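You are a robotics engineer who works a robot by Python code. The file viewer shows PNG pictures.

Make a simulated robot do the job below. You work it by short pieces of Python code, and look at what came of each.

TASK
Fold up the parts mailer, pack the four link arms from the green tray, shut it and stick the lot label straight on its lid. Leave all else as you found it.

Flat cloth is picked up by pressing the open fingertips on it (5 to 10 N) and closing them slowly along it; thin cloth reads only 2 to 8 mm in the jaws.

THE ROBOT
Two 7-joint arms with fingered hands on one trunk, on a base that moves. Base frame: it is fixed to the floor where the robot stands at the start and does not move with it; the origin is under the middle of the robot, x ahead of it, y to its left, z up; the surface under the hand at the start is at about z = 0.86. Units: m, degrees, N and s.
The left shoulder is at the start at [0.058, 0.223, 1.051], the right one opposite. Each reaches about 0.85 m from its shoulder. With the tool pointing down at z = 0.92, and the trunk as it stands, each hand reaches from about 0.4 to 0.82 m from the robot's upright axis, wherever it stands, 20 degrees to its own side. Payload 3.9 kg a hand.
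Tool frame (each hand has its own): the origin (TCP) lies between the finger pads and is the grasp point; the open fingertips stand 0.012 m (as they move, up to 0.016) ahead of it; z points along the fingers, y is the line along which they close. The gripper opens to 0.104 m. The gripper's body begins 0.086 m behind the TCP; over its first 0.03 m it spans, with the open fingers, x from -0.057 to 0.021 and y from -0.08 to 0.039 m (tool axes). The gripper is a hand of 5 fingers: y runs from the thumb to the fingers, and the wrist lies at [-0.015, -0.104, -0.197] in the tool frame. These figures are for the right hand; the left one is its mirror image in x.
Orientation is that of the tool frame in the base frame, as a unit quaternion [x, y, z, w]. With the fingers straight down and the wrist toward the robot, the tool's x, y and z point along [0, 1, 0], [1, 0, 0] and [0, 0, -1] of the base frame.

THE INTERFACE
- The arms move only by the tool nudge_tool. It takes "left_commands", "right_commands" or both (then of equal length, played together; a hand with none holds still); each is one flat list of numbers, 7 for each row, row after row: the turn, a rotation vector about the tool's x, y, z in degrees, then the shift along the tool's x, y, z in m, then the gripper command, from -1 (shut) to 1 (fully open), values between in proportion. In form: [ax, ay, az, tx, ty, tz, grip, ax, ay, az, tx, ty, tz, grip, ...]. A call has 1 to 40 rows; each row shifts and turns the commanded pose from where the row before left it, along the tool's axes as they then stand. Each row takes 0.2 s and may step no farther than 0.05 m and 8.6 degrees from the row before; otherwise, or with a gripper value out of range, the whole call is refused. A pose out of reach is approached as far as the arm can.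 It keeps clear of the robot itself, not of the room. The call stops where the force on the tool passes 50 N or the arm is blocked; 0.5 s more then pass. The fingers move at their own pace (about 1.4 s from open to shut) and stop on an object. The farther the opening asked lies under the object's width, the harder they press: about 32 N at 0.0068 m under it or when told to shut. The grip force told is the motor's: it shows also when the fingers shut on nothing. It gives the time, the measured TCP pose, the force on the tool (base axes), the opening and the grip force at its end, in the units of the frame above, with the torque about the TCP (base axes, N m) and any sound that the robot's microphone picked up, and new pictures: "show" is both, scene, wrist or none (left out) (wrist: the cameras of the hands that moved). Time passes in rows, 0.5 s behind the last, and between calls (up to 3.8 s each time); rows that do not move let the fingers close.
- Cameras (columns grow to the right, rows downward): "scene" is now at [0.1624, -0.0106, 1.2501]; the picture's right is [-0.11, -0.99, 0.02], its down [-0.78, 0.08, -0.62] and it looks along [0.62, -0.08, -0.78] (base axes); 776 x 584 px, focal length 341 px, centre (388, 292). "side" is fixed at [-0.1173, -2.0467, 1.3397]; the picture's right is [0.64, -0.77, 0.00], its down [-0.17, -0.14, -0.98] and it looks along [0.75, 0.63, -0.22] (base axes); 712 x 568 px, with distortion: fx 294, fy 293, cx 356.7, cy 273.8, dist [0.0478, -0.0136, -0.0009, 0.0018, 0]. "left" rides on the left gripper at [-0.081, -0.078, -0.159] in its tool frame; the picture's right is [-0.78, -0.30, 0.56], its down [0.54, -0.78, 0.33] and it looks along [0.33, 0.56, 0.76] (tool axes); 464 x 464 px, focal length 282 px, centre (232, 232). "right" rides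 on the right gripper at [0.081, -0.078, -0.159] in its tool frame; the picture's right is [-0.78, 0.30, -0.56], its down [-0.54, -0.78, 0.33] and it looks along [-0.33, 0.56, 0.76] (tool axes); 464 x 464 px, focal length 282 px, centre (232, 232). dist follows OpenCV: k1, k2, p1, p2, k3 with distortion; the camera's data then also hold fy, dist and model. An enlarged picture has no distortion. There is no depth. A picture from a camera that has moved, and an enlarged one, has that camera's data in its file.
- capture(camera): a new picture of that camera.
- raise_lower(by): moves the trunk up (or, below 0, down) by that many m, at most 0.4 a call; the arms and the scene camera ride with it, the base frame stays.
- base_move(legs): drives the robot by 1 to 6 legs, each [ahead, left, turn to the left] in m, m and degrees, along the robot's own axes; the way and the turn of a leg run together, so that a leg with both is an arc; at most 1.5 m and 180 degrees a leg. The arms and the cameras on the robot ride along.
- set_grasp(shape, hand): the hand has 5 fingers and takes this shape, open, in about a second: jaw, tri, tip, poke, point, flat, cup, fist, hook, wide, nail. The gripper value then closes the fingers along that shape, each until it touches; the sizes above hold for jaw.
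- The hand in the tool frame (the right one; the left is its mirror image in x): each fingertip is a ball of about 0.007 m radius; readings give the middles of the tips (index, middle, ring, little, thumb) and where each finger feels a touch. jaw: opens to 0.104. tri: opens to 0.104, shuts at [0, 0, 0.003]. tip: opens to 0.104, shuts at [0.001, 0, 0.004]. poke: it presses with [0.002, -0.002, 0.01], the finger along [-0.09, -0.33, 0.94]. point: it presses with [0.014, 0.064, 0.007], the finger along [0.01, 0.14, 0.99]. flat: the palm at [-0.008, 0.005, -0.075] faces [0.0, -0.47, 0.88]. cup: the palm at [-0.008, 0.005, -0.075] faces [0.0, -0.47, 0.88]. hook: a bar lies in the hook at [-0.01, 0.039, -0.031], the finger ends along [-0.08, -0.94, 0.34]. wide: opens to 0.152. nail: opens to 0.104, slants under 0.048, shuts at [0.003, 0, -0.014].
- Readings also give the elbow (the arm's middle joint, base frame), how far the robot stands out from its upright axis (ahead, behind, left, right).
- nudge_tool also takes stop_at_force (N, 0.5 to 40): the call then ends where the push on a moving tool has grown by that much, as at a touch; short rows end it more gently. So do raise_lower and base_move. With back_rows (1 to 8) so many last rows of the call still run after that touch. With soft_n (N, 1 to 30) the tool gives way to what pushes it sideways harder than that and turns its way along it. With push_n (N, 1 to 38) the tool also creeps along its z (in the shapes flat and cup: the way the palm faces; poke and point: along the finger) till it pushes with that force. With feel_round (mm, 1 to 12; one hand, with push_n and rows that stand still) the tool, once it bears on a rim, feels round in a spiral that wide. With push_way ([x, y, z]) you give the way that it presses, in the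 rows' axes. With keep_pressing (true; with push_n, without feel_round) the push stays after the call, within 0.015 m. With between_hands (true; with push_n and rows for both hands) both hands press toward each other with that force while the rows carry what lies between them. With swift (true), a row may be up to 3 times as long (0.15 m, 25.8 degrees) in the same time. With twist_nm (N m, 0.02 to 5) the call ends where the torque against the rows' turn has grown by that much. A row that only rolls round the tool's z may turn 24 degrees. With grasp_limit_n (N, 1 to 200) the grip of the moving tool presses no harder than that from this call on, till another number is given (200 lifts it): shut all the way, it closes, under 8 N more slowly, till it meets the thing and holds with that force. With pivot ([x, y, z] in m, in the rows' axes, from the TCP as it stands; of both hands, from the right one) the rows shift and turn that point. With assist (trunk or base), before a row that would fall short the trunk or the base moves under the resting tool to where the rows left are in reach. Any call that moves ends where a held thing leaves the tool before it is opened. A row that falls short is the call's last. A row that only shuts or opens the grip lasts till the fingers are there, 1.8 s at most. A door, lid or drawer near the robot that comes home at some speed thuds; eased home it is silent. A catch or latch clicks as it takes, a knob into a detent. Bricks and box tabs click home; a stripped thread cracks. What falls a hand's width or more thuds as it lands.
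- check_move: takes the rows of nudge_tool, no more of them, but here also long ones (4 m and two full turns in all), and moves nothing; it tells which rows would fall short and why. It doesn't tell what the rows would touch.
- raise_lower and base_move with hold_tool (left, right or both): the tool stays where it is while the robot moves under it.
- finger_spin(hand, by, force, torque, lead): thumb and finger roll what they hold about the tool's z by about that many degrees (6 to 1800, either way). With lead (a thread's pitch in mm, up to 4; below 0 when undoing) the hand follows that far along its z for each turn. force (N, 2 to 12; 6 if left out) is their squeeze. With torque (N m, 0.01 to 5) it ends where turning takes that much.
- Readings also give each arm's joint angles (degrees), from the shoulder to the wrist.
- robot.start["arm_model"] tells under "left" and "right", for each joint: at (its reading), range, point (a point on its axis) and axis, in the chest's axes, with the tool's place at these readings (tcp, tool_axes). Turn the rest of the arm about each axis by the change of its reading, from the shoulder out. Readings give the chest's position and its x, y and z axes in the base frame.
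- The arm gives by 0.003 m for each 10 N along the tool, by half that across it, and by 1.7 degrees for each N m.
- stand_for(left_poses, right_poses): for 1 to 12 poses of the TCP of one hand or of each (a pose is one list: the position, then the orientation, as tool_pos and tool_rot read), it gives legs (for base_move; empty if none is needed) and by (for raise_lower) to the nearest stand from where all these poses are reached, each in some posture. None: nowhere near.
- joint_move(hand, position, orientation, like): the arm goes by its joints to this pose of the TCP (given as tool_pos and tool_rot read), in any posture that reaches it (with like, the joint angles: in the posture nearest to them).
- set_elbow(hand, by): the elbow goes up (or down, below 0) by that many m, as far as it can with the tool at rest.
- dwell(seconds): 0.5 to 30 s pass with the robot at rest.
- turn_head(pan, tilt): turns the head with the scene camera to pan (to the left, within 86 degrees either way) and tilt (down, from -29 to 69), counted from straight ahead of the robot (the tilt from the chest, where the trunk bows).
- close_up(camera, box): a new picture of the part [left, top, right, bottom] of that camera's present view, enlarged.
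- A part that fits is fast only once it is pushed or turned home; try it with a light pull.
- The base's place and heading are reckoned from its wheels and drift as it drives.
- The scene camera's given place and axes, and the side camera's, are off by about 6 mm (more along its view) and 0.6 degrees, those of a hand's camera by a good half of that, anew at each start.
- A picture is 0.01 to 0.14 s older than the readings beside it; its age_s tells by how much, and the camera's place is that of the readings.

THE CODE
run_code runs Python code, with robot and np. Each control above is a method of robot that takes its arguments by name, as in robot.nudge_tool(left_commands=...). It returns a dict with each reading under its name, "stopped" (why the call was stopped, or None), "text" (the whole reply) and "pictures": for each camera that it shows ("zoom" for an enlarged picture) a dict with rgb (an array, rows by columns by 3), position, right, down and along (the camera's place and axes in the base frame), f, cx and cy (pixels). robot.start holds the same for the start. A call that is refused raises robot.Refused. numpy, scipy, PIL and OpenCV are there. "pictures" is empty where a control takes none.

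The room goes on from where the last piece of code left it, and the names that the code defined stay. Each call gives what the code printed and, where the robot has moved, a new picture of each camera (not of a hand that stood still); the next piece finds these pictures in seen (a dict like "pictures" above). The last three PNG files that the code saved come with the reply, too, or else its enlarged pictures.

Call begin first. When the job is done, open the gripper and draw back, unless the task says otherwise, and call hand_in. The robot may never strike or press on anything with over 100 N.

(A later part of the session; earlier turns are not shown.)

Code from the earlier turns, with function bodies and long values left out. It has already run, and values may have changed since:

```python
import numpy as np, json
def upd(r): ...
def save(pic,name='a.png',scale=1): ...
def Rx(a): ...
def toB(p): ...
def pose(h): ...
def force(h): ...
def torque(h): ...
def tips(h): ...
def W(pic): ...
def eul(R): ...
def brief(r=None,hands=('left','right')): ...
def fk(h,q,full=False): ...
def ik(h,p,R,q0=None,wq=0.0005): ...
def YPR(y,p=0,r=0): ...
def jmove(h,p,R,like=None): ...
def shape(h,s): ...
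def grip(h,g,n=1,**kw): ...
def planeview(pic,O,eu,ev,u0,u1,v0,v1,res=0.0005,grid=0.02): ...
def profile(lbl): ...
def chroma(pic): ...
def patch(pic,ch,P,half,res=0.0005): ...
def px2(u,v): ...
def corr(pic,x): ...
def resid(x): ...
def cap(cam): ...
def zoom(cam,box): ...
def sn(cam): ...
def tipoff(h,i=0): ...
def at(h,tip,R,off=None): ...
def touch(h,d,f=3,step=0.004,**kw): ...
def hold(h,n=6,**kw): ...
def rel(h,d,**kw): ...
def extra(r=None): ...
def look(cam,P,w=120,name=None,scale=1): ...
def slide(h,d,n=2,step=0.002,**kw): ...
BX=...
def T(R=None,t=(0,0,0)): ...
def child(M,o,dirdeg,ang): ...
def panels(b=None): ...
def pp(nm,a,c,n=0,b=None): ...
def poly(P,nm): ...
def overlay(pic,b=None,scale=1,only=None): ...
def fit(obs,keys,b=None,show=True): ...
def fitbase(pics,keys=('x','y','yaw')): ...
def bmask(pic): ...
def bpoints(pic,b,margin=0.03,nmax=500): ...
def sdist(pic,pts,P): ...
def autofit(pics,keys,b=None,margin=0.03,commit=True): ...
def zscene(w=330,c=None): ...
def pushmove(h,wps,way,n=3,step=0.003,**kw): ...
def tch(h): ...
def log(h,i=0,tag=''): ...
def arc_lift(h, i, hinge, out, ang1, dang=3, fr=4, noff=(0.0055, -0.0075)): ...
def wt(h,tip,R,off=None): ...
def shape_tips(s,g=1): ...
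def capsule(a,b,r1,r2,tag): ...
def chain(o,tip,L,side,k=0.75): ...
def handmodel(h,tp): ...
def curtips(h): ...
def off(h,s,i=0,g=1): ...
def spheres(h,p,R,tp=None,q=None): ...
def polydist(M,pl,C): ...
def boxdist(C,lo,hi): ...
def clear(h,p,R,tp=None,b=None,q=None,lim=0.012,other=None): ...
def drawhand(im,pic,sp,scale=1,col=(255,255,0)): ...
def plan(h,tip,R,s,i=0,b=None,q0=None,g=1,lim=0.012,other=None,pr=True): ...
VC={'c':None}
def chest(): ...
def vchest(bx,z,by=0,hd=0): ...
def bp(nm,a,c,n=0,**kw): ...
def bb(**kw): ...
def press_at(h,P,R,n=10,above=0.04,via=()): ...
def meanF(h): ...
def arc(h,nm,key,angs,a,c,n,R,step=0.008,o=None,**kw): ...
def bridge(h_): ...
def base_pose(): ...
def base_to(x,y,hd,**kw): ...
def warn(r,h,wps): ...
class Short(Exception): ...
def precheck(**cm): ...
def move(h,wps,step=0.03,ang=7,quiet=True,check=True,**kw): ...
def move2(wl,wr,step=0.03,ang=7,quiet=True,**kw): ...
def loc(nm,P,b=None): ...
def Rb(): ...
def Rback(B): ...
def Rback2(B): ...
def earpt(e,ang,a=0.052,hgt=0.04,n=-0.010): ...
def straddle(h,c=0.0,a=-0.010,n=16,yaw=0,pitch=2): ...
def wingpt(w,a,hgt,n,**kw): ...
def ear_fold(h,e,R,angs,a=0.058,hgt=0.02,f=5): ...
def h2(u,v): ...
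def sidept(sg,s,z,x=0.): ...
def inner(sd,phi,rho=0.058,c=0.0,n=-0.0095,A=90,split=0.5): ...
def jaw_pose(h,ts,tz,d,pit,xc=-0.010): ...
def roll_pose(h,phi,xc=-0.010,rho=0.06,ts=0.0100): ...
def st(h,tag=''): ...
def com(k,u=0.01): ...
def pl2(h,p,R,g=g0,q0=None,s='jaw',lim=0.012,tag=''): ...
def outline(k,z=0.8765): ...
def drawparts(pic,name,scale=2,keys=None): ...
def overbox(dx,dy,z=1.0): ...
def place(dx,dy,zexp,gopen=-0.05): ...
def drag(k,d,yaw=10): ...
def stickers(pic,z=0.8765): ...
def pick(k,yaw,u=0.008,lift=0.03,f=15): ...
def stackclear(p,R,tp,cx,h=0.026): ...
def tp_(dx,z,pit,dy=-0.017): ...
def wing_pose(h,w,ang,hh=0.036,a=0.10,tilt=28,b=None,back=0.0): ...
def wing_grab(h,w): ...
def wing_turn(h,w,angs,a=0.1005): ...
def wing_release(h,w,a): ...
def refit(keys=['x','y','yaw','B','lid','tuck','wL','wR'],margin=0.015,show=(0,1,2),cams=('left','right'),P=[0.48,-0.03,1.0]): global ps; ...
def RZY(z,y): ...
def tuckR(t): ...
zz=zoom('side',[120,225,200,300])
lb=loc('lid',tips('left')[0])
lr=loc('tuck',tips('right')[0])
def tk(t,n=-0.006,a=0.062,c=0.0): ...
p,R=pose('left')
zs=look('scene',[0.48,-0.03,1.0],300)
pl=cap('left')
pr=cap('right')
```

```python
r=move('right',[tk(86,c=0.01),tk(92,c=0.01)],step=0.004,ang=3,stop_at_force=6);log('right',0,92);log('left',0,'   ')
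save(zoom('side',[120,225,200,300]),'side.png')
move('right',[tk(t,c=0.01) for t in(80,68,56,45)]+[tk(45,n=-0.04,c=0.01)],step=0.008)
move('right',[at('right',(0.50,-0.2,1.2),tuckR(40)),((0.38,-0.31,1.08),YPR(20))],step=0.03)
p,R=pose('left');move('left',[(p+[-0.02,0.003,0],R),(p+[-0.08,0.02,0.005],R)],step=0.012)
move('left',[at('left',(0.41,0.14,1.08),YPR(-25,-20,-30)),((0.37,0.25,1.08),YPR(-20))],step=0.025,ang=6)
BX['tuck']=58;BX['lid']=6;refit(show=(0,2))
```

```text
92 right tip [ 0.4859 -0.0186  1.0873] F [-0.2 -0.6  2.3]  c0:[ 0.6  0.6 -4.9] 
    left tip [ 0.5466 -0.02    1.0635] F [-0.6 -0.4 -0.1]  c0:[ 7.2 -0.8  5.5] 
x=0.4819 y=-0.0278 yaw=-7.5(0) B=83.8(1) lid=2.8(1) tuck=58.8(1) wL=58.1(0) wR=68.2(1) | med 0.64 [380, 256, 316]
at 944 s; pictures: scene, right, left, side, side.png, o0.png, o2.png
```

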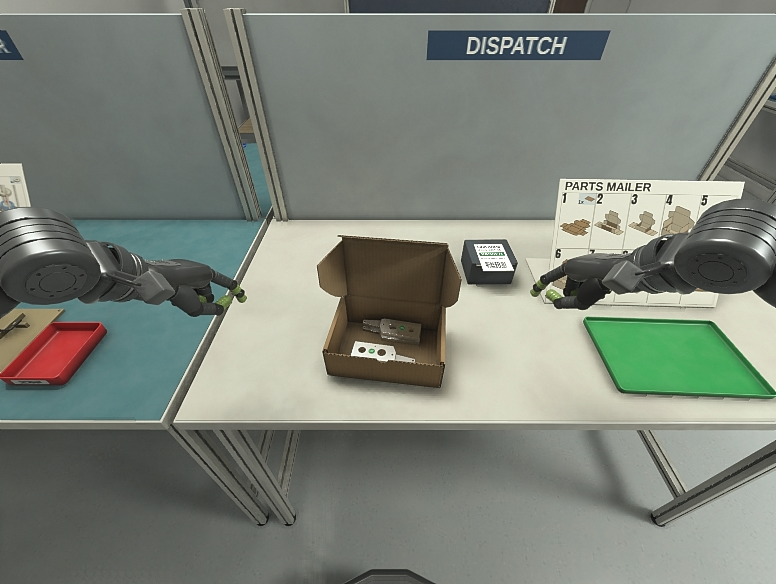

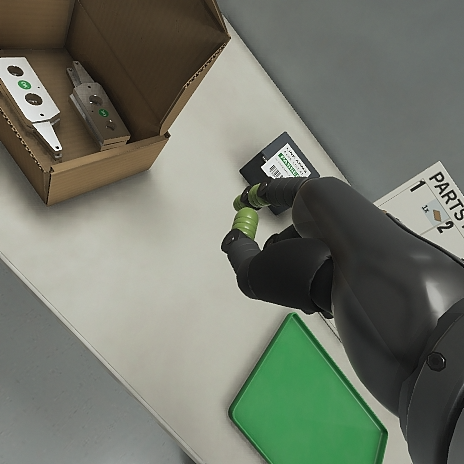

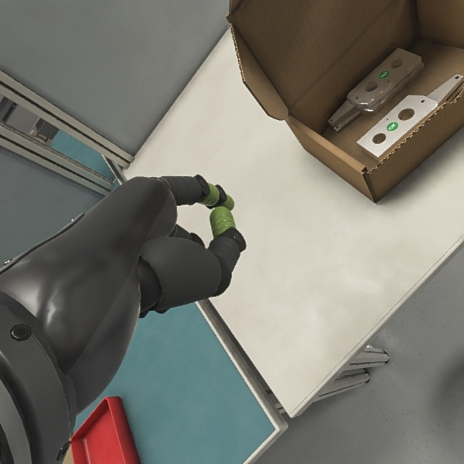

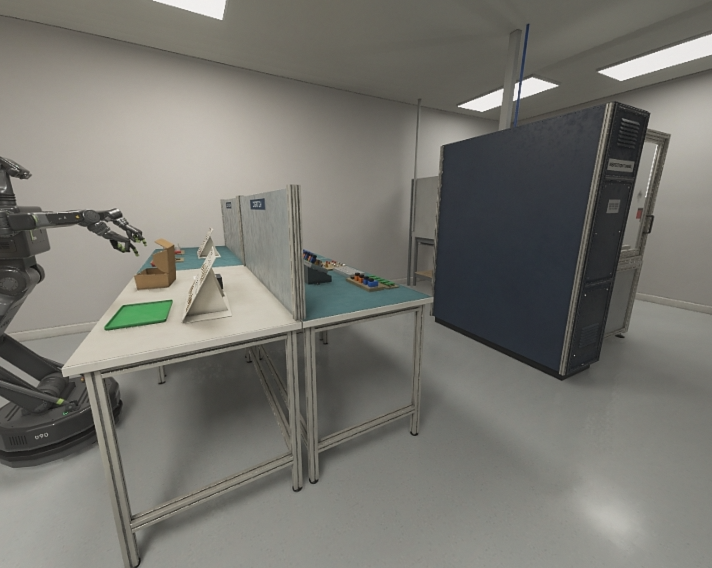

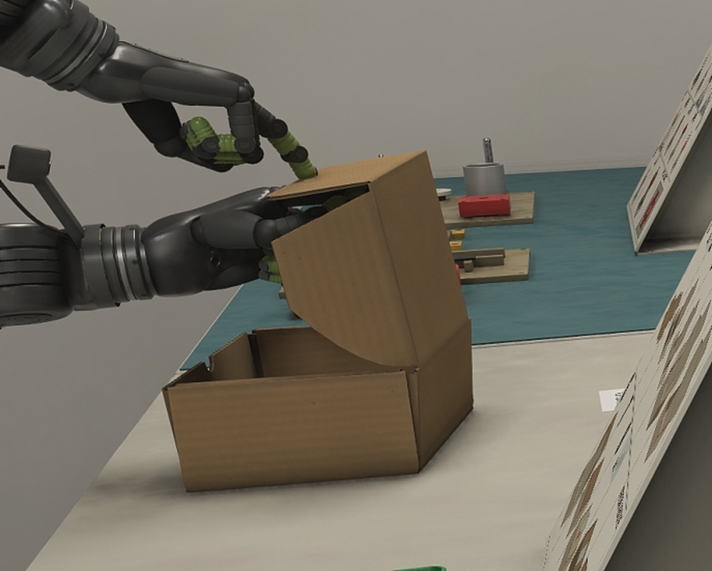

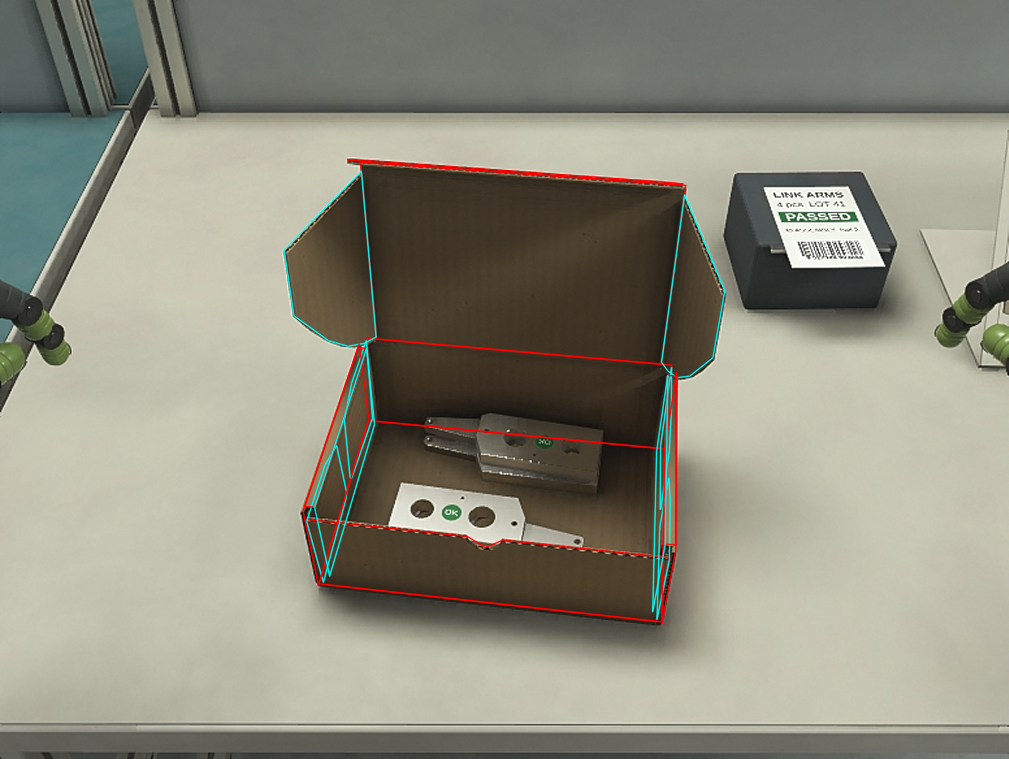

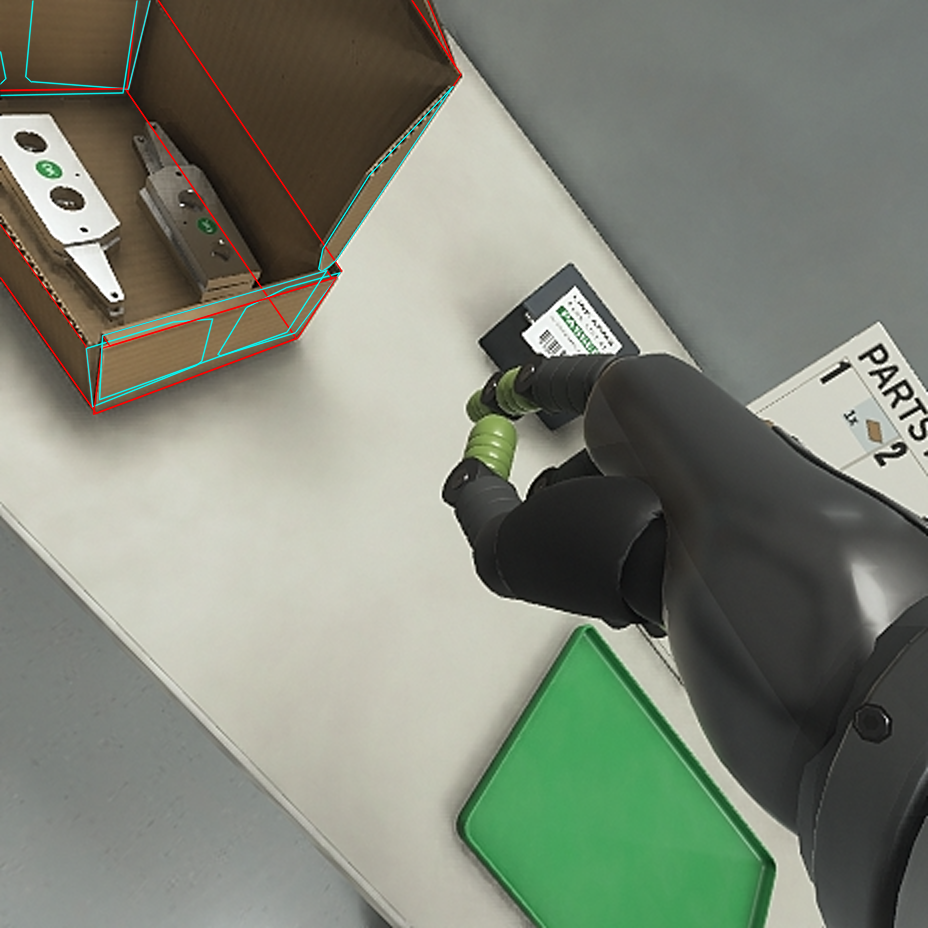

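```python
def lid_hand(h,phi,tw=96,out=0.0,hh=0.044,aT=0.106,aF=0.120,b=None,gapn=0.008,Bv=None):
    b=dict(b or BX);b['lid']=phi
    if Bv is not None: b['B']=Bv
    s=-1 if h=='right' else 1
    L=panels(b)['lid'][0];ea,ec,en=L[:3,0],L[:3,1],L[:3,2];o=L[:3,3]
    t=np.radians(tw);d=s*ec*np.cos(t)+en*np.sin(t);no=s*ec*np.sin(t)-en*np.cos(t)
    Tp=o+ea*aT+s*ec*0.1055+d*hh+no*0.0075
    Fp=o+ea*aF+s*ec*0.090-en*gapn
    y=Fp-Tp;dist=np.linalg.norm(y);y/=dist
    x=np.cross(en,y);x/=np.linalg.norm(x)
    if (x@ea>0)!=(h=='right'): x=-x
    R=np.stack([x,y,np.cross(x,y)],1)
    gs=np.linspace(-1,1,201);g=gs[np.argmin([abs(shape_tips('jaw',g)[1,1]-shape_tips('jaw',g)[4,1]-dist) for g in gs])]
    return Tp+s*ec*out-R@off(h,'jaw',4,g),R,float(g)
for h in('right','left'):
    q=None
    for phi in(3,20,38,55):
        p,R,g=lid_hand(h,phi);q,ep,er=ik(h,p,R,q)
        print(h,phi,p.round(3),eul(R),round(g,2),q.round().astype(int),round(ep,3),round(er),clear(h,p,R,shape_tips('jaw',g),bb(lid=phi,wL=96,wR=96),q,0.012))
    p,R,g=lid_hand(h,BX['lid']);print([loc('lid',p+R@off(h,'jaw',i,g)).round(3) for i in range(5)])
    p,R,g=lid_hand(h,BX['lid'],out=0.04);print(clear(h,p,R,shape_tips('jaw',g),None,None,0.015))
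```

```text
right 3 [ 0.543 -0.138  1.056] [ 11.6 -11.1 126. ] -0.18 [ 55   6 -22   7 155 -88 -22] 0.007 2 {'lid': 'i3:-2 m3:-2 r3:1', 'wR': 't3:-2 i3:7', 'table': 'wrist:10'}
right 20 [ 0.511 -0.133  1.047] [ 13.6 -27.1 119.9] -0.18 [ 55   6 -24   7 155 -96 -36] 0.014 4 {'lid': 'i3:-2 m3:-2 r3:1', 'wR': 't3:-2 i3:7', 'table': 'wrist:1'}
right 38 [ 0.481 -0.13   1.029] [ 18.8 -43.6 111. ] -0.18 [  55    7  -27    7  152 -105  -52] 0.023 6 {'lid': 'i3:-2 m3:-2 r3:1', 'wR': 't3:-2 i3:7', 'table': 'wrist:-4'}
right 55 [ 0.459 -0.127  1.004] [ 29.9 -58.1  96.9] -0.18 [  55    7  -29    7  146 -111  -68] 0.03 8 {'lid': 'i3:-2 m3:-2 r3:1', 'wR': 't3:-2 i3:7', 'table': 'wrist:-5'}
[array([ 0.125, -0.093, -0.007]), array([ 0.112, -0.082, -0.007]), array([ 0.097, -0.075, -0.01 ]), array([ 0.077, -0.077, -0.016]), array([ 0.106, -0.108,  0.045])]
{'lid': 'r3:5 m3:10 l3:11', 'wR': 'r3:5 m3:9 l3:11', 'table': 'wrist:10'}
left 3 [0.569 0.063 1.056] [ -26.5  -11.1 -126. ] -0.18 [ 57   5 -23   7 149 -88 -12] 0.034 11 {'lid': 'i3:-2 m3:-2 r3:1', 'wL': 't3:-2 i3:7', 'table': 'wrist:10'}
left 20 [0.537 0.067 1.047] [ -28.5  -27.1 -119.9] -0.18 [ 57   6 -26   7 152 -97 -26] 0.043 13 {'lid': 'i3:-2 m3:-2 r3:1', 'wL': 't3:-2 i3:7', 'table': 'wrist:1'}
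left 38 [0.507 0.071 1.029] [ -33.7  -43.6 -111. ] -0.18 [  57    7  -31    7  153 -106  -43] 0.054 15 {'lid': 'i3:-2 m3:-2 r3:1', 'wL': 't3:-2 i3:7', 'table': 'wrist:-4'}
left 55 [0.485 0.074 1.004] [-44.8 -58.1 -96.9] -0.18 [  58    8  -35    7  149 -113  -61] 0.065 17 {'lid': 'i3:-2 m3:-2 r3:1', 'wL': 't3:-2 i3:7', 'table': 'wrist:-5'}
[array([ 0.125,  0.093, -0.007]), array([ 0.112,  0.082, -0.007]), array([ 0.097,  0.075, -0.01 ]), array([ 0.077,  0.077, -0.016]), array([0.106, 0.108, 0.045])]
{'lid': 'r3:5 m3:10 l3:11', 'wL': 't3:3 r3:5 m3:9', 'table': 'wrist:10'}
at 944 s; pictures: none, as the robot has not moved
```

```python
def lid_hand(h,phi,tw=96,out=0.0,hh=0.044,aT=0.108,aF=0.118,b=None,gapn=0.0075,Bv=None,beta=35,cF=0.088):
    b=dict(b or BX);b['lid']=phi
    if Bv is not None: b['B']=Bv
    s=-1 if h=='right' else 1
    L=panels(b)['lid'][0];ea,ec,en=L[:3,0],L[:3,1],L[:3,2];o=L[:3,3]
    t=np.radians(tw);d=s*ec*np.cos(t)+en*np.sin(t);no=s*ec*np.sin(t)-en*np.cos(t)
    Tp=o+ea*aT+s*ec*0.1055+d*hh+no*0.0075
    Fp=o+ea*aF+s*ec*cF-en*gapn
    dist=np.linalg.norm(Fp-Tp);gs=np.linspace(-1,1,201)
    g=gs[np.argmin([abs(np.linalg.norm(off(h,'jaw',0,g)-off(h,'jaw',4,g))-dist) for g in gs])]
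    be=np.radians(beta);zd=-s*ec*np.cos(be)-ea*np.sin(be)
    Rw_=RZY(Fp-Tp,zd);Rt=RZY(off(h,'jaw',0,g)-off(h,'jaw',4,g),[0,0,1]);R=Rw_@Rt.T
    return Tp+s*ec*out-R@off(h,'jaw',4,g),R,float(g)
for st_ in[(0.0,1.22,-0.0,-7)]:
  vchest(*st_)
  for beta in(25,45):
   for h in('right','left'):
    q=None
    for phi in(3,30,55):
        p,R,g=lid_hand(h,phi,beta=beta);q,ep,er=ik(h,p,R,q)
        print(h,phi,p.round(3),eul(R),round(g,2),q.round().astype(int),round(ep,3),round(er),clear(h,p,R,shape_tips('jaw',g),bb(lid=phi,wL=96,wR=96),q,0.012))
    p,R,g=lid_hand(h,BX['lid'],beta=beta);print([loc('lid',p+R@off(h,'jaw',i,g)).round(3) for i in range(5)])
    p,R,g=lid_hand(h,BX['lid'],out=0.045,beta=beta);print(clear(h,p,R,shape_tips('jaw',g),None,None,0.015))
VC['c']=None
```

```text
right 3 [ 0.543 -0.139  1.056] [ 9.9 -2.2 62.2] -0.18 [ 64  42 -65  82 121 -39  15] 0.0 0 {'lid': 'i3:-1 m3:3 r3:8', 'wR': 't3:-2 m3:9 r3:9'}
right 30 [ 0.494 -0.132  1.039] [ 12.2 -27.9  53.4] -0.18 [ 45  48 -52  99 118 -24 -11] 0.0 0 {'lid': 'i3:-1 m3:3 r3:8', 'wR': 't3:-2 m3:9 r3:9'}
right 55 [ 0.459 -0.128  1.004] [ 20.7 -50.9  40.4] -0.18 [ 21  40 -31 103 129 -27 -57] 0.0 0 {'lid': 'i3:-1 m3:3 r3:8', 'wR': 't3:-2 m3:9 r3:9'}
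[array([ 0.118, -0.088, -0.008]), array([ 0.103, -0.095, -0.012]), array([ 0.091, -0.105, -0.017]), array([ 0.085, -0.124, -0.024]), array([ 0.108, -0.108,  0.045])]
{}
left 3 [0.57  0.064 1.056] [-24.8  -2.2 -62.2] -0.18 [ 61  46 -58  77 125 -49   7] 0.0 0 {'lid': 'i3:-1 m3:3 r3:8', 'wL': 't3:-2 m3:9 r3:9'}
left 30 [0.52  0.07  1.039] [-27.1 -27.9 -53.4] -0.18 [ 39  51 -41  95 127 -35 -21] 0.0 0 {'lid': 'i3:-1 m3:3 r3:8', 'wL': 't3:-2 m3:9 r3:9'}
left 55 [0.485 0.075 1.004] [-35.6 -50.9 -40.4] -0.18 [ 16  41 -20  98 131 -39 -58] 0.0 0 {'lid': 'i3:-1 m3:3 r3:8', 'wL': 't3:-2 m3:9 r3:9'}
[array([ 0.118,  0.088, -0.008]), array([ 0.103,  0.095, -0.012]), array([ 0.091,  0.105, -0.017]), array([ 0.085,  0.124, -0.024]), array([0.108, 0.108, 0.045])]
{'wL': 't3:8'}
right 3 [ 0.543 -0.139  1.057] [ 8.5 -3.8 43.3] -0.18 [ 80  45 -82  90 100 -36  34] 0.0 0 {'lid': 'i3:-1 m3:4 i2:7', 'wR': 't3:-2 m3:7 t2:8'}
right 30 [ 0.493 -0.132  1.04 ] [ 10.9 -29.6  35.1] -0.18 [ 52  52 -60 112  53 -23  48] 0.0 0 {'lid': 'i3:-1 m3:4 i2:7', 'wR': 't3:-2 m3:7 t2:8'}
right 55 [ 0.458 -0.128  1.005] [ 19.5 -52.8  22.4] -0.18 [ 20  46 -40 116  29  -6  32] 0.0 0 {'lid': 'i3:-1 m3:4 i2:7', 'wR': 't3:-2 m3:7 t2:8'}
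[array([ 0.118, -0.088, -0.008]), array([ 0.106, -0.099, -0.013]), array([ 0.099, -0.113, -0.019]), array([ 0.099, -0.133, -0.025]), array([ 0.108, -0.108,  0.045])]
{}
left 3 [0.57  0.064 1.057] [-23.4  -3.8 -43.3] -0.18 [ 75  50 -73  87 107 -43  21] 0.0 0 {'lid': 'i3:-1 m3:4 i2:7', 'wL': 't3:-2 m3:7 t2:8'}
left 30 [0.519 0.07  1.04 ] [-25.8 -29.6 -35.1] -0.18 [ 61  63 -72 109  85 -13  21] 0.0 0 {'lid': 'i3:-1 m3:4 i2:7', 'wL': 't3:-2 m3:7 t2:8'}
left 55 [0.484 0.075 1.005] [-34.4 -52.8 -22.4] -0.18 [ 45  65 -73 113  76  17   1] 0.0 0 {'lid': 'i3:-1 m3:4 i2:7', 'wL': 't3:-2 m3:7 t2:8'}
[array([ 0.118,  0.088, -0.008]), array([ 0.106,  0.099, -0.013]), array([ 0.099,  0.113, -0.019]), array([ 0.099,  0.133, -0.025]), array([0.108, 0.108, 0.045])]
{'wL': 't3:8 t2:11'}
at 944 s; pictures: none, as the robot has not moved
```

```python
shape('left','jaw');shape('right','jaw')
move2([((0.33,0.25,1.08),YPR(-20),-0.18)],[((0.33,-0.31,1.08),YPR(20),-0.18)],grasp_limit_n=200)
base_to(-0.005,0.02,-7);upd(robot.raise_lower(by=-0.025));upd(robot.turn_head(pan=0,tilt=45))
move2([((0.41,0.25,1.08),YPR(-28))],[((0.37,-0.30,1.08),YPR(13))])
refit(show=(0,))
def lh(h,phi,**k): return lid_hand(h,phi,beta=22,**k)
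wl=lh('left',BX['lid'],out=0.10);wr=lh('right',BX['lid'],out=0.10)
move2([wl],[wr],step=0.025,ang=6);brief()
```

```text
base [-0.005  0.019 -7.   ] None
x=0.4788 y=-0.0270 yaw=-8.0(0) B=85.6(1) lid=-0.1(2) tuck=58.8(1) wL=58.6(0) wR=68.7(1) | med 0.73 [378, 437, 327]
t 955.1 stopped: None
  left p [0.58   0.1641 1.0562] ypr [-25.7  -0.8 -65.7] F [0.  0.2 0. ] T [ 0.03 -0.03 -0.01] w 0.0425 ff 0.1 J [ 55  43 -39  63 122 -68   1]
  right p [ 0.5239 -0.2382  1.0559] ypr [ 9.8 -1.  65.7] F [0.1 0.1 0.9] T [ 0.02 -0.02 -0.02] w 0.043 ff 0.0 J [ 52  45 -40  71 121 -61   6]
at 955 s; pictures: scene, right, left, side, o0.png
```

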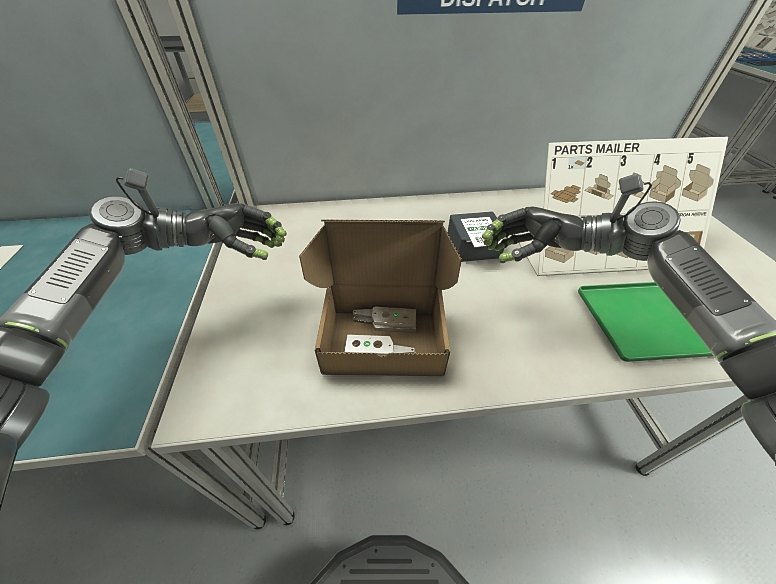

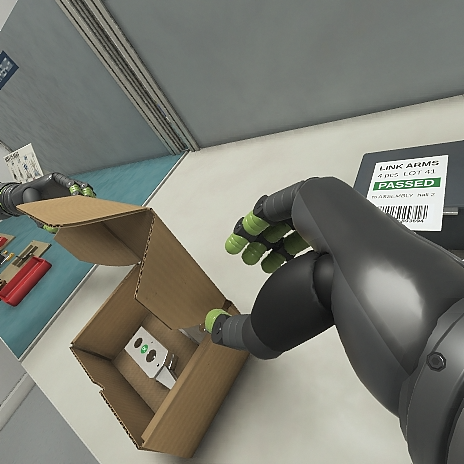

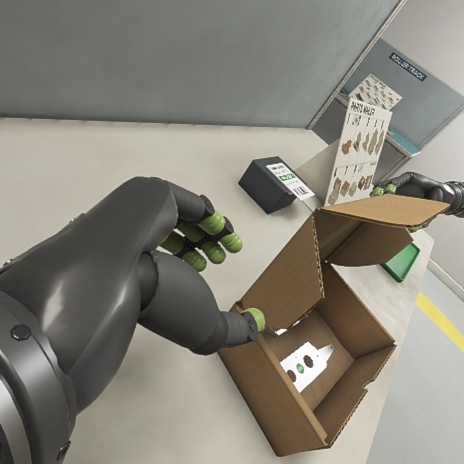

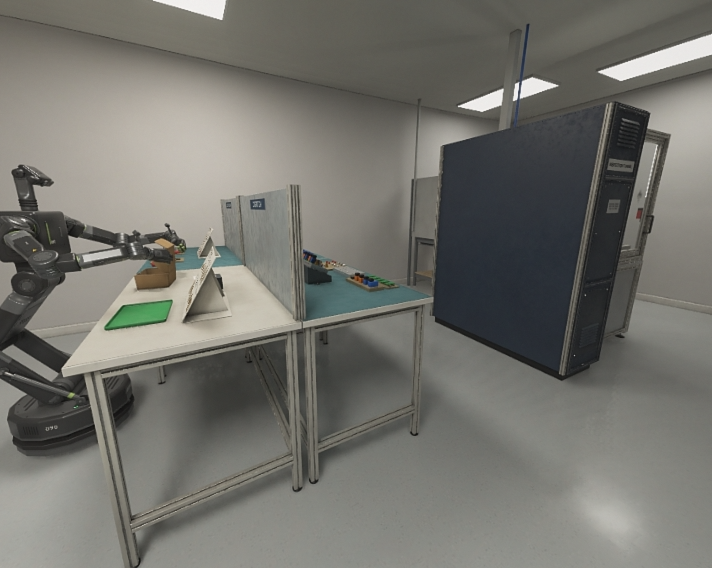

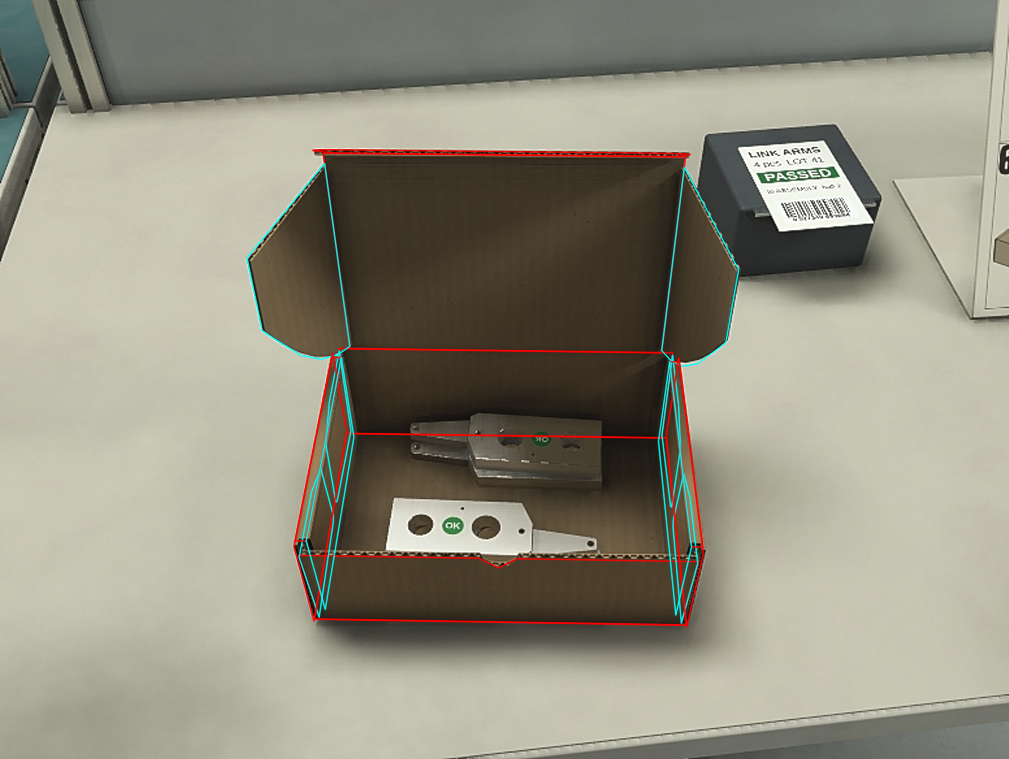

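```python
refit(keys=['x','y','yaw','B','F','lid','tuck','wL','wR'],margin=0.008,show=(1,2))
```

```text
x=0.4801 y=-0.0280 yaw=-7.7(0) B=84.1(0) F=86.7(0) lid=2.5(1) tuck=58.5(1) wL=58.1(1) wR=68.8(1) | med 0.8 [356, 679, 510]
at 955 s; pictures: o1.png, o2.png
```

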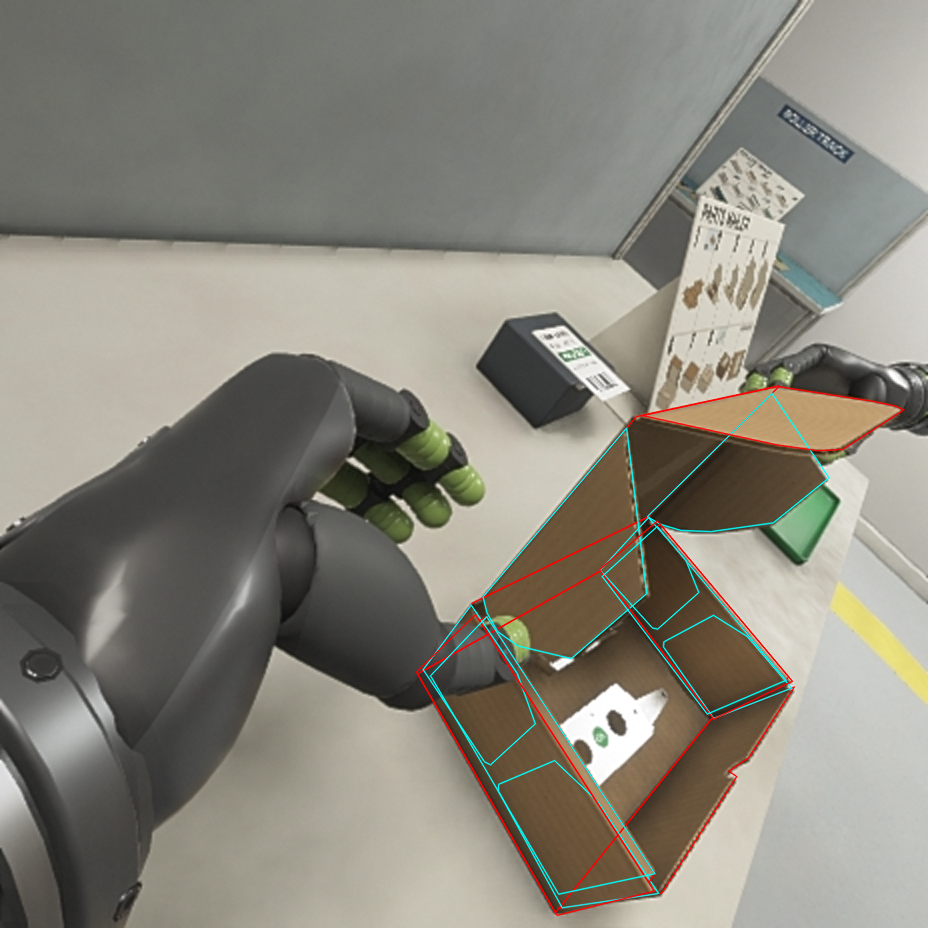

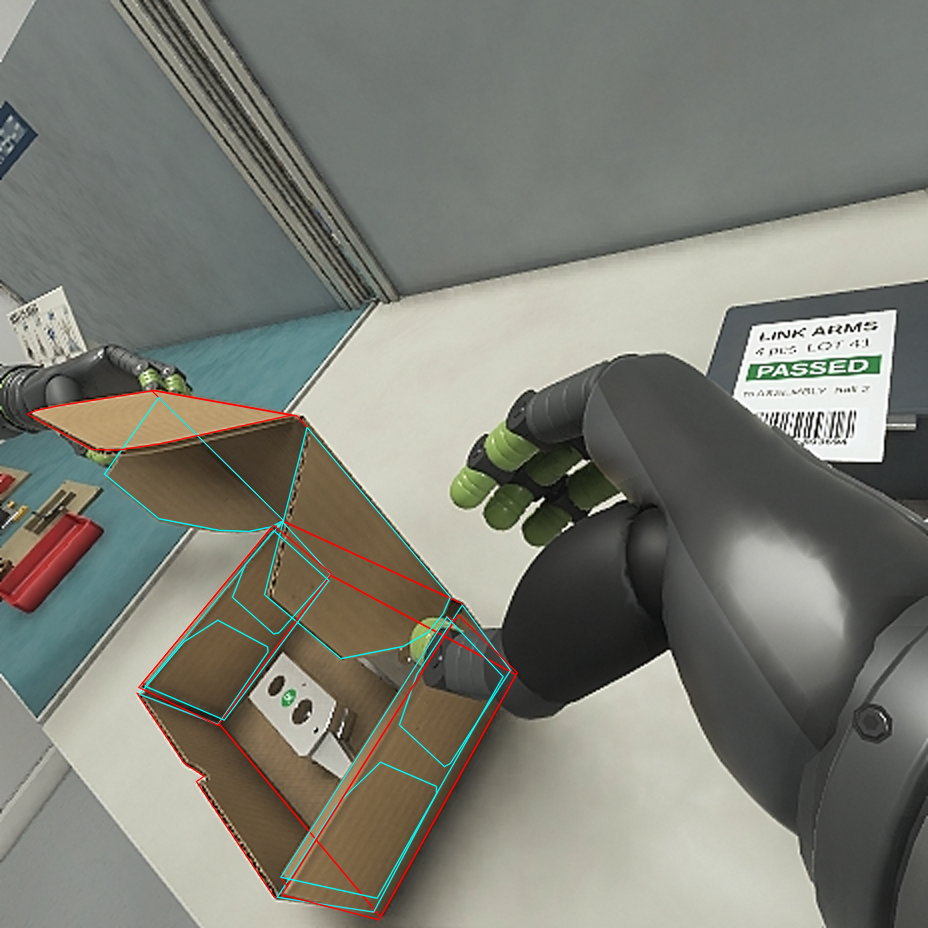

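```python
def both(phi,**k): return [lh('left',phi,**k)],[lh('right',phi,**k)]
def lg(tag=''): log('left',4,tag);log('right',4,tag)
ph=BX['lid']-2.5
move2(*both(ph,out=0.045),step=0.015);lg('near')
move2(*both(ph,out=0.015),step=0.005,stop_at_force=5);lg('mid')
move2(*both(ph+1.5,out=0.0),step=0.004,stop_at_force=5);lg('in')
BX['wL']=95;BX['wR']=95
refit(keys=['x','y','yaw','B','lid','wL','wR'],margin=0.008,show=(0,1,2))
```

```text
near left tip [0.5513 0.1157 1.0568] F [ 0.1 -0.7  0.2]  
near right tip [ 0.5104 -0.1865  1.0559] F [0.  0.2 0.4]  
mid left tip [0.5497 0.0889 1.0525] F [0.8 0.2 0.6]  c4:[-6.4 -7.9 -0.4] 
mid right tip [ 0.5154 -0.1581  1.0559] F [-0.2 -0.1 -0.5]  c4:[-5.8  8.9  0.2] 
in left tip [0.5415 0.0721 1.055 ] F [0.5 0.9 0.2]  c4:[-3.7 -7.9  0.3] 
in right tip [ 0.5126 -0.1407  1.0542] F [ 0.1 -2.2  0.3]  c4:[-1.7  7.3 -0.1] 
x=0.4816 y=-0.0275 yaw=-8.1(0) B=84.5(1) lid=2.9(1) wL=98.6(1) wR=97.8(2) | med 0.91 [308, 511, 467]
at 960 s; pictures: scene, right, left, side, o0.png, o1.png, o2.png
```

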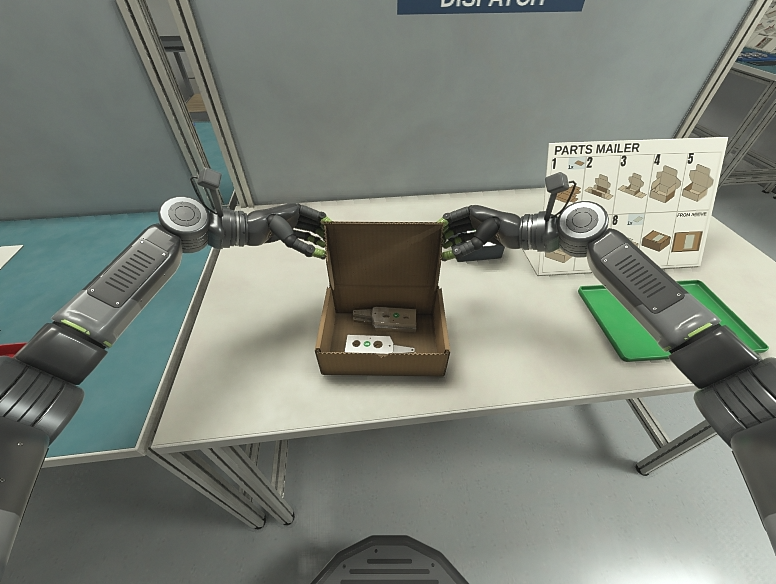

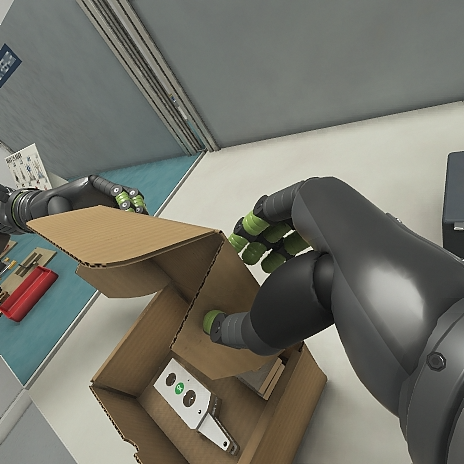

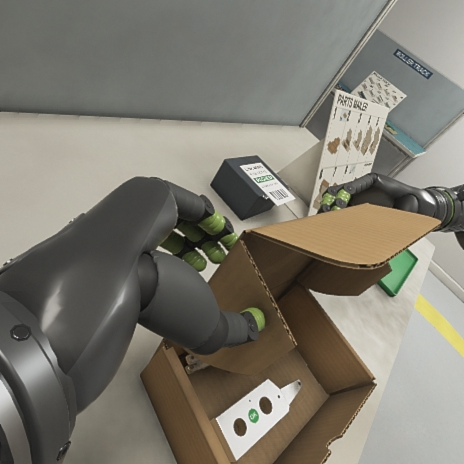

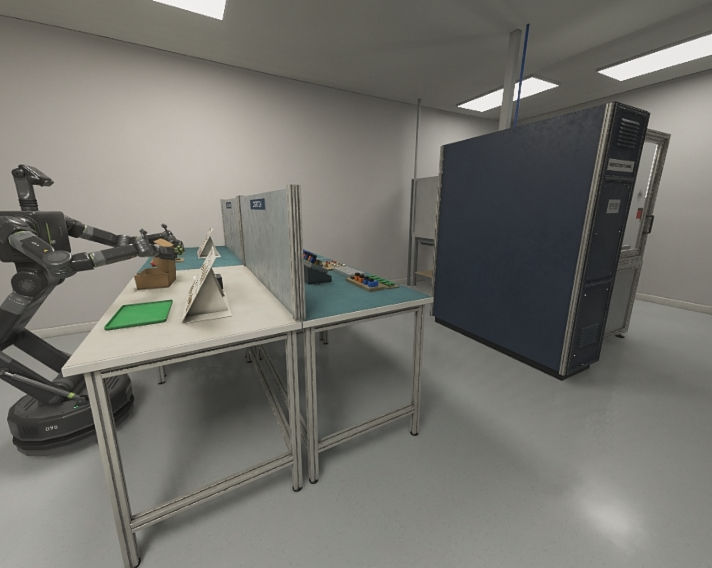

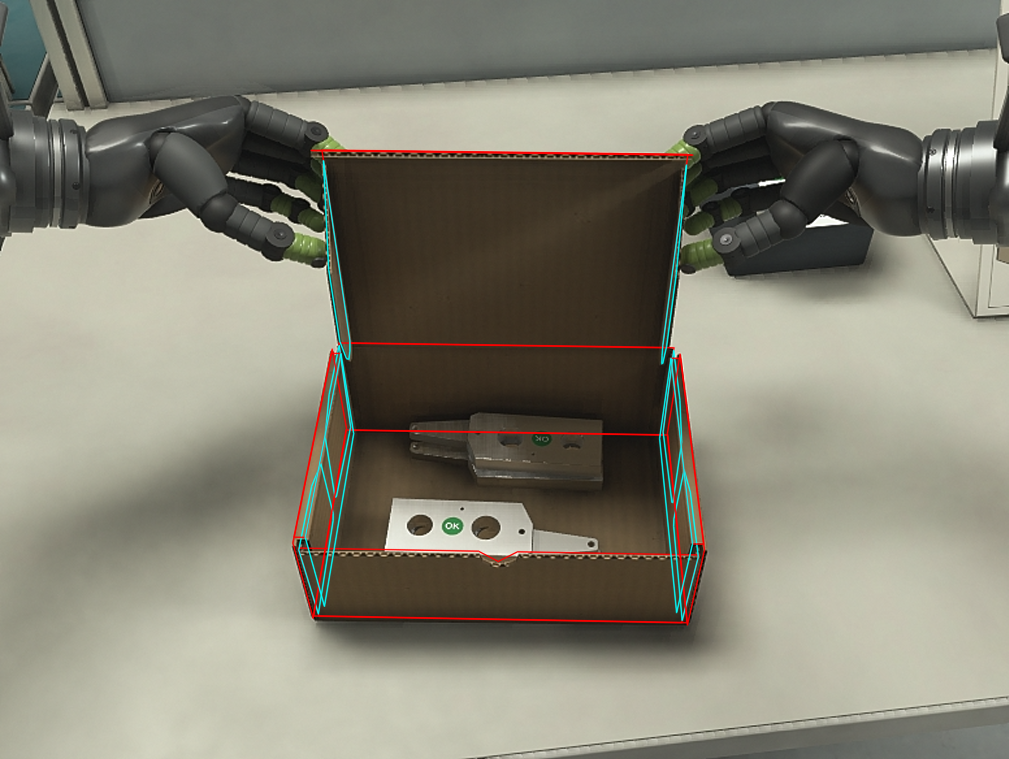

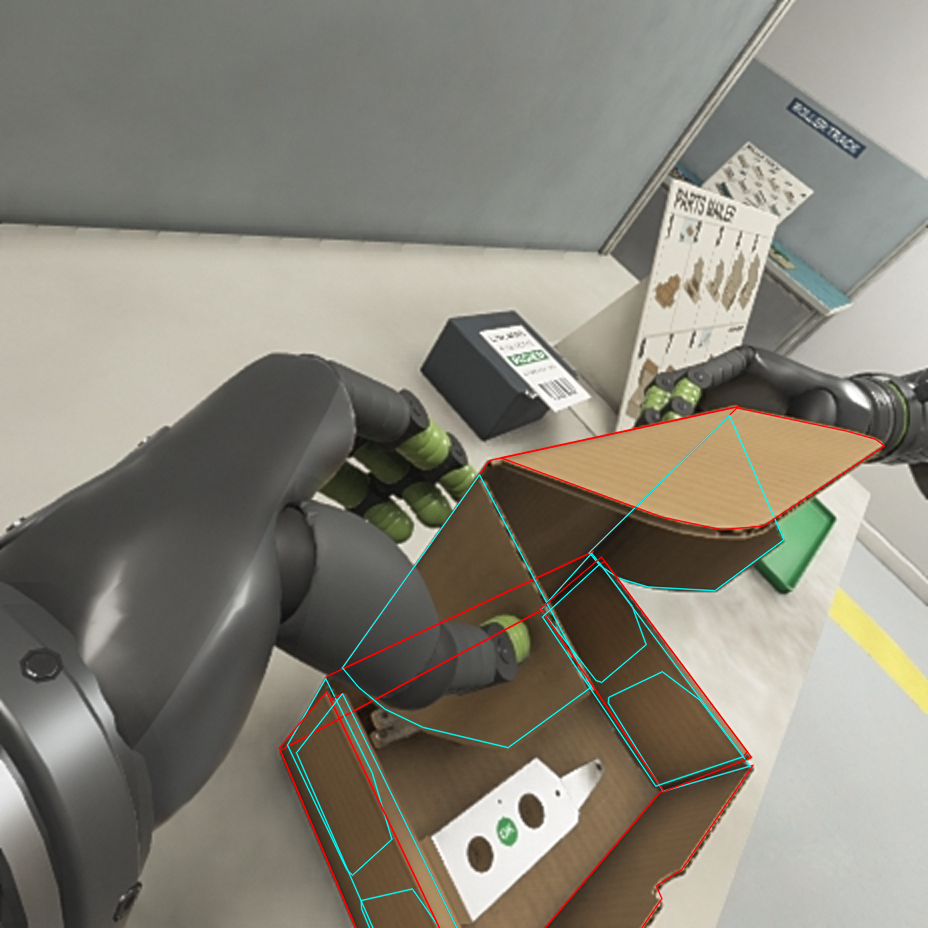

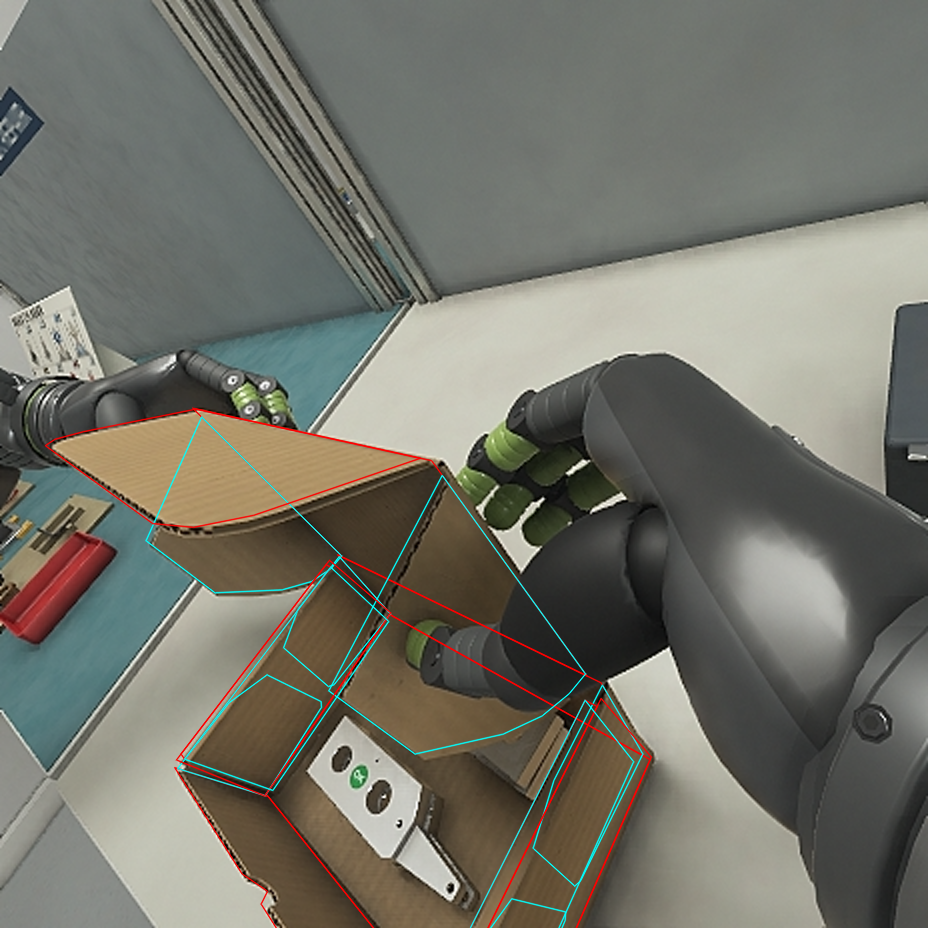

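```python
BX['x']=0.4806;BX['yaw']=-7.8
def lgi(tag=''): log('left',0,tag);log('right',0,tag)
for Bv,phi in((88,4),(89.5,10),(90,19),(90,28)):
    r=move2(*both(phi,Bv=Bv,tw=95),step=0.005,ang=2.5,stop_at_force=5);lgi(phi)
    if r['stopped']: break
BX['B']=90;BX['lid']=27
refit(keys=['x','y','yaw','B','lid','wL','wR'],margin=0.008,show=(0,2))
```

```text
4 left tip [0.5768 0.0471 1.0621] F [-0.   1.5 -0.7]  c4:[-5.  -7.2 -1.9] 
4 right tip [ 0.5533 -0.1262  1.0612] F [ 1.2 -1.5  0.2]  c0:[-7.   0.7  0.2] c4:[-3.9  7.1 -2.3] 
10 left tip [0.5561 0.05   1.0608] F [-0.   0.9  0.4]  c0:[-6.3  0.4 -1.5] c4:[-3.9 -5.6 -1.2] 
10 right tip [ 0.5332 -0.1248  1.0624] F [ 0.7 -1.3  0.3]  c0:[-5.6  1.7 -1.7] c4:[-3.1  9.2 -0.6] 
19 left tip [0.5373 0.0519 1.0578] F [ 0.9  1.4 -0.4]  c0:[-5.2  1.8 -2.4] c4:[-5.1 -7.2 -2.2] 
19 right tip [ 0.5153 -0.1188  1.0562] F [ 0.6 -2.4  0.3]  c0:[-5.6  0.1 -2.5] c4:[-2.7  9.2 -2.3] 
28 left tip [0.5212 0.0561 1.0522] F [0.9 0.8 1.1]  c0:[-5.9  0.5 -2.7] c4:[-6.1 -7.5 -3.3] 
28 right tip [ 0.4955 -0.1181  1.0516] F [ 0.9 -1.2  1. ]  c0:[-5.2  0.4 -1.7] c4:[-1.4  8.5 -1.5] 
x=0.4800 y=-0.0281 yaw=-8.2(0) B=90.6(1) lid=26.2(1) wL=98.7(2) wR=93.8(4) | med 0.72 [366, 430, 453]
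at 966 s; pictures: scene, right, left, side, o0.png, o2.png
```

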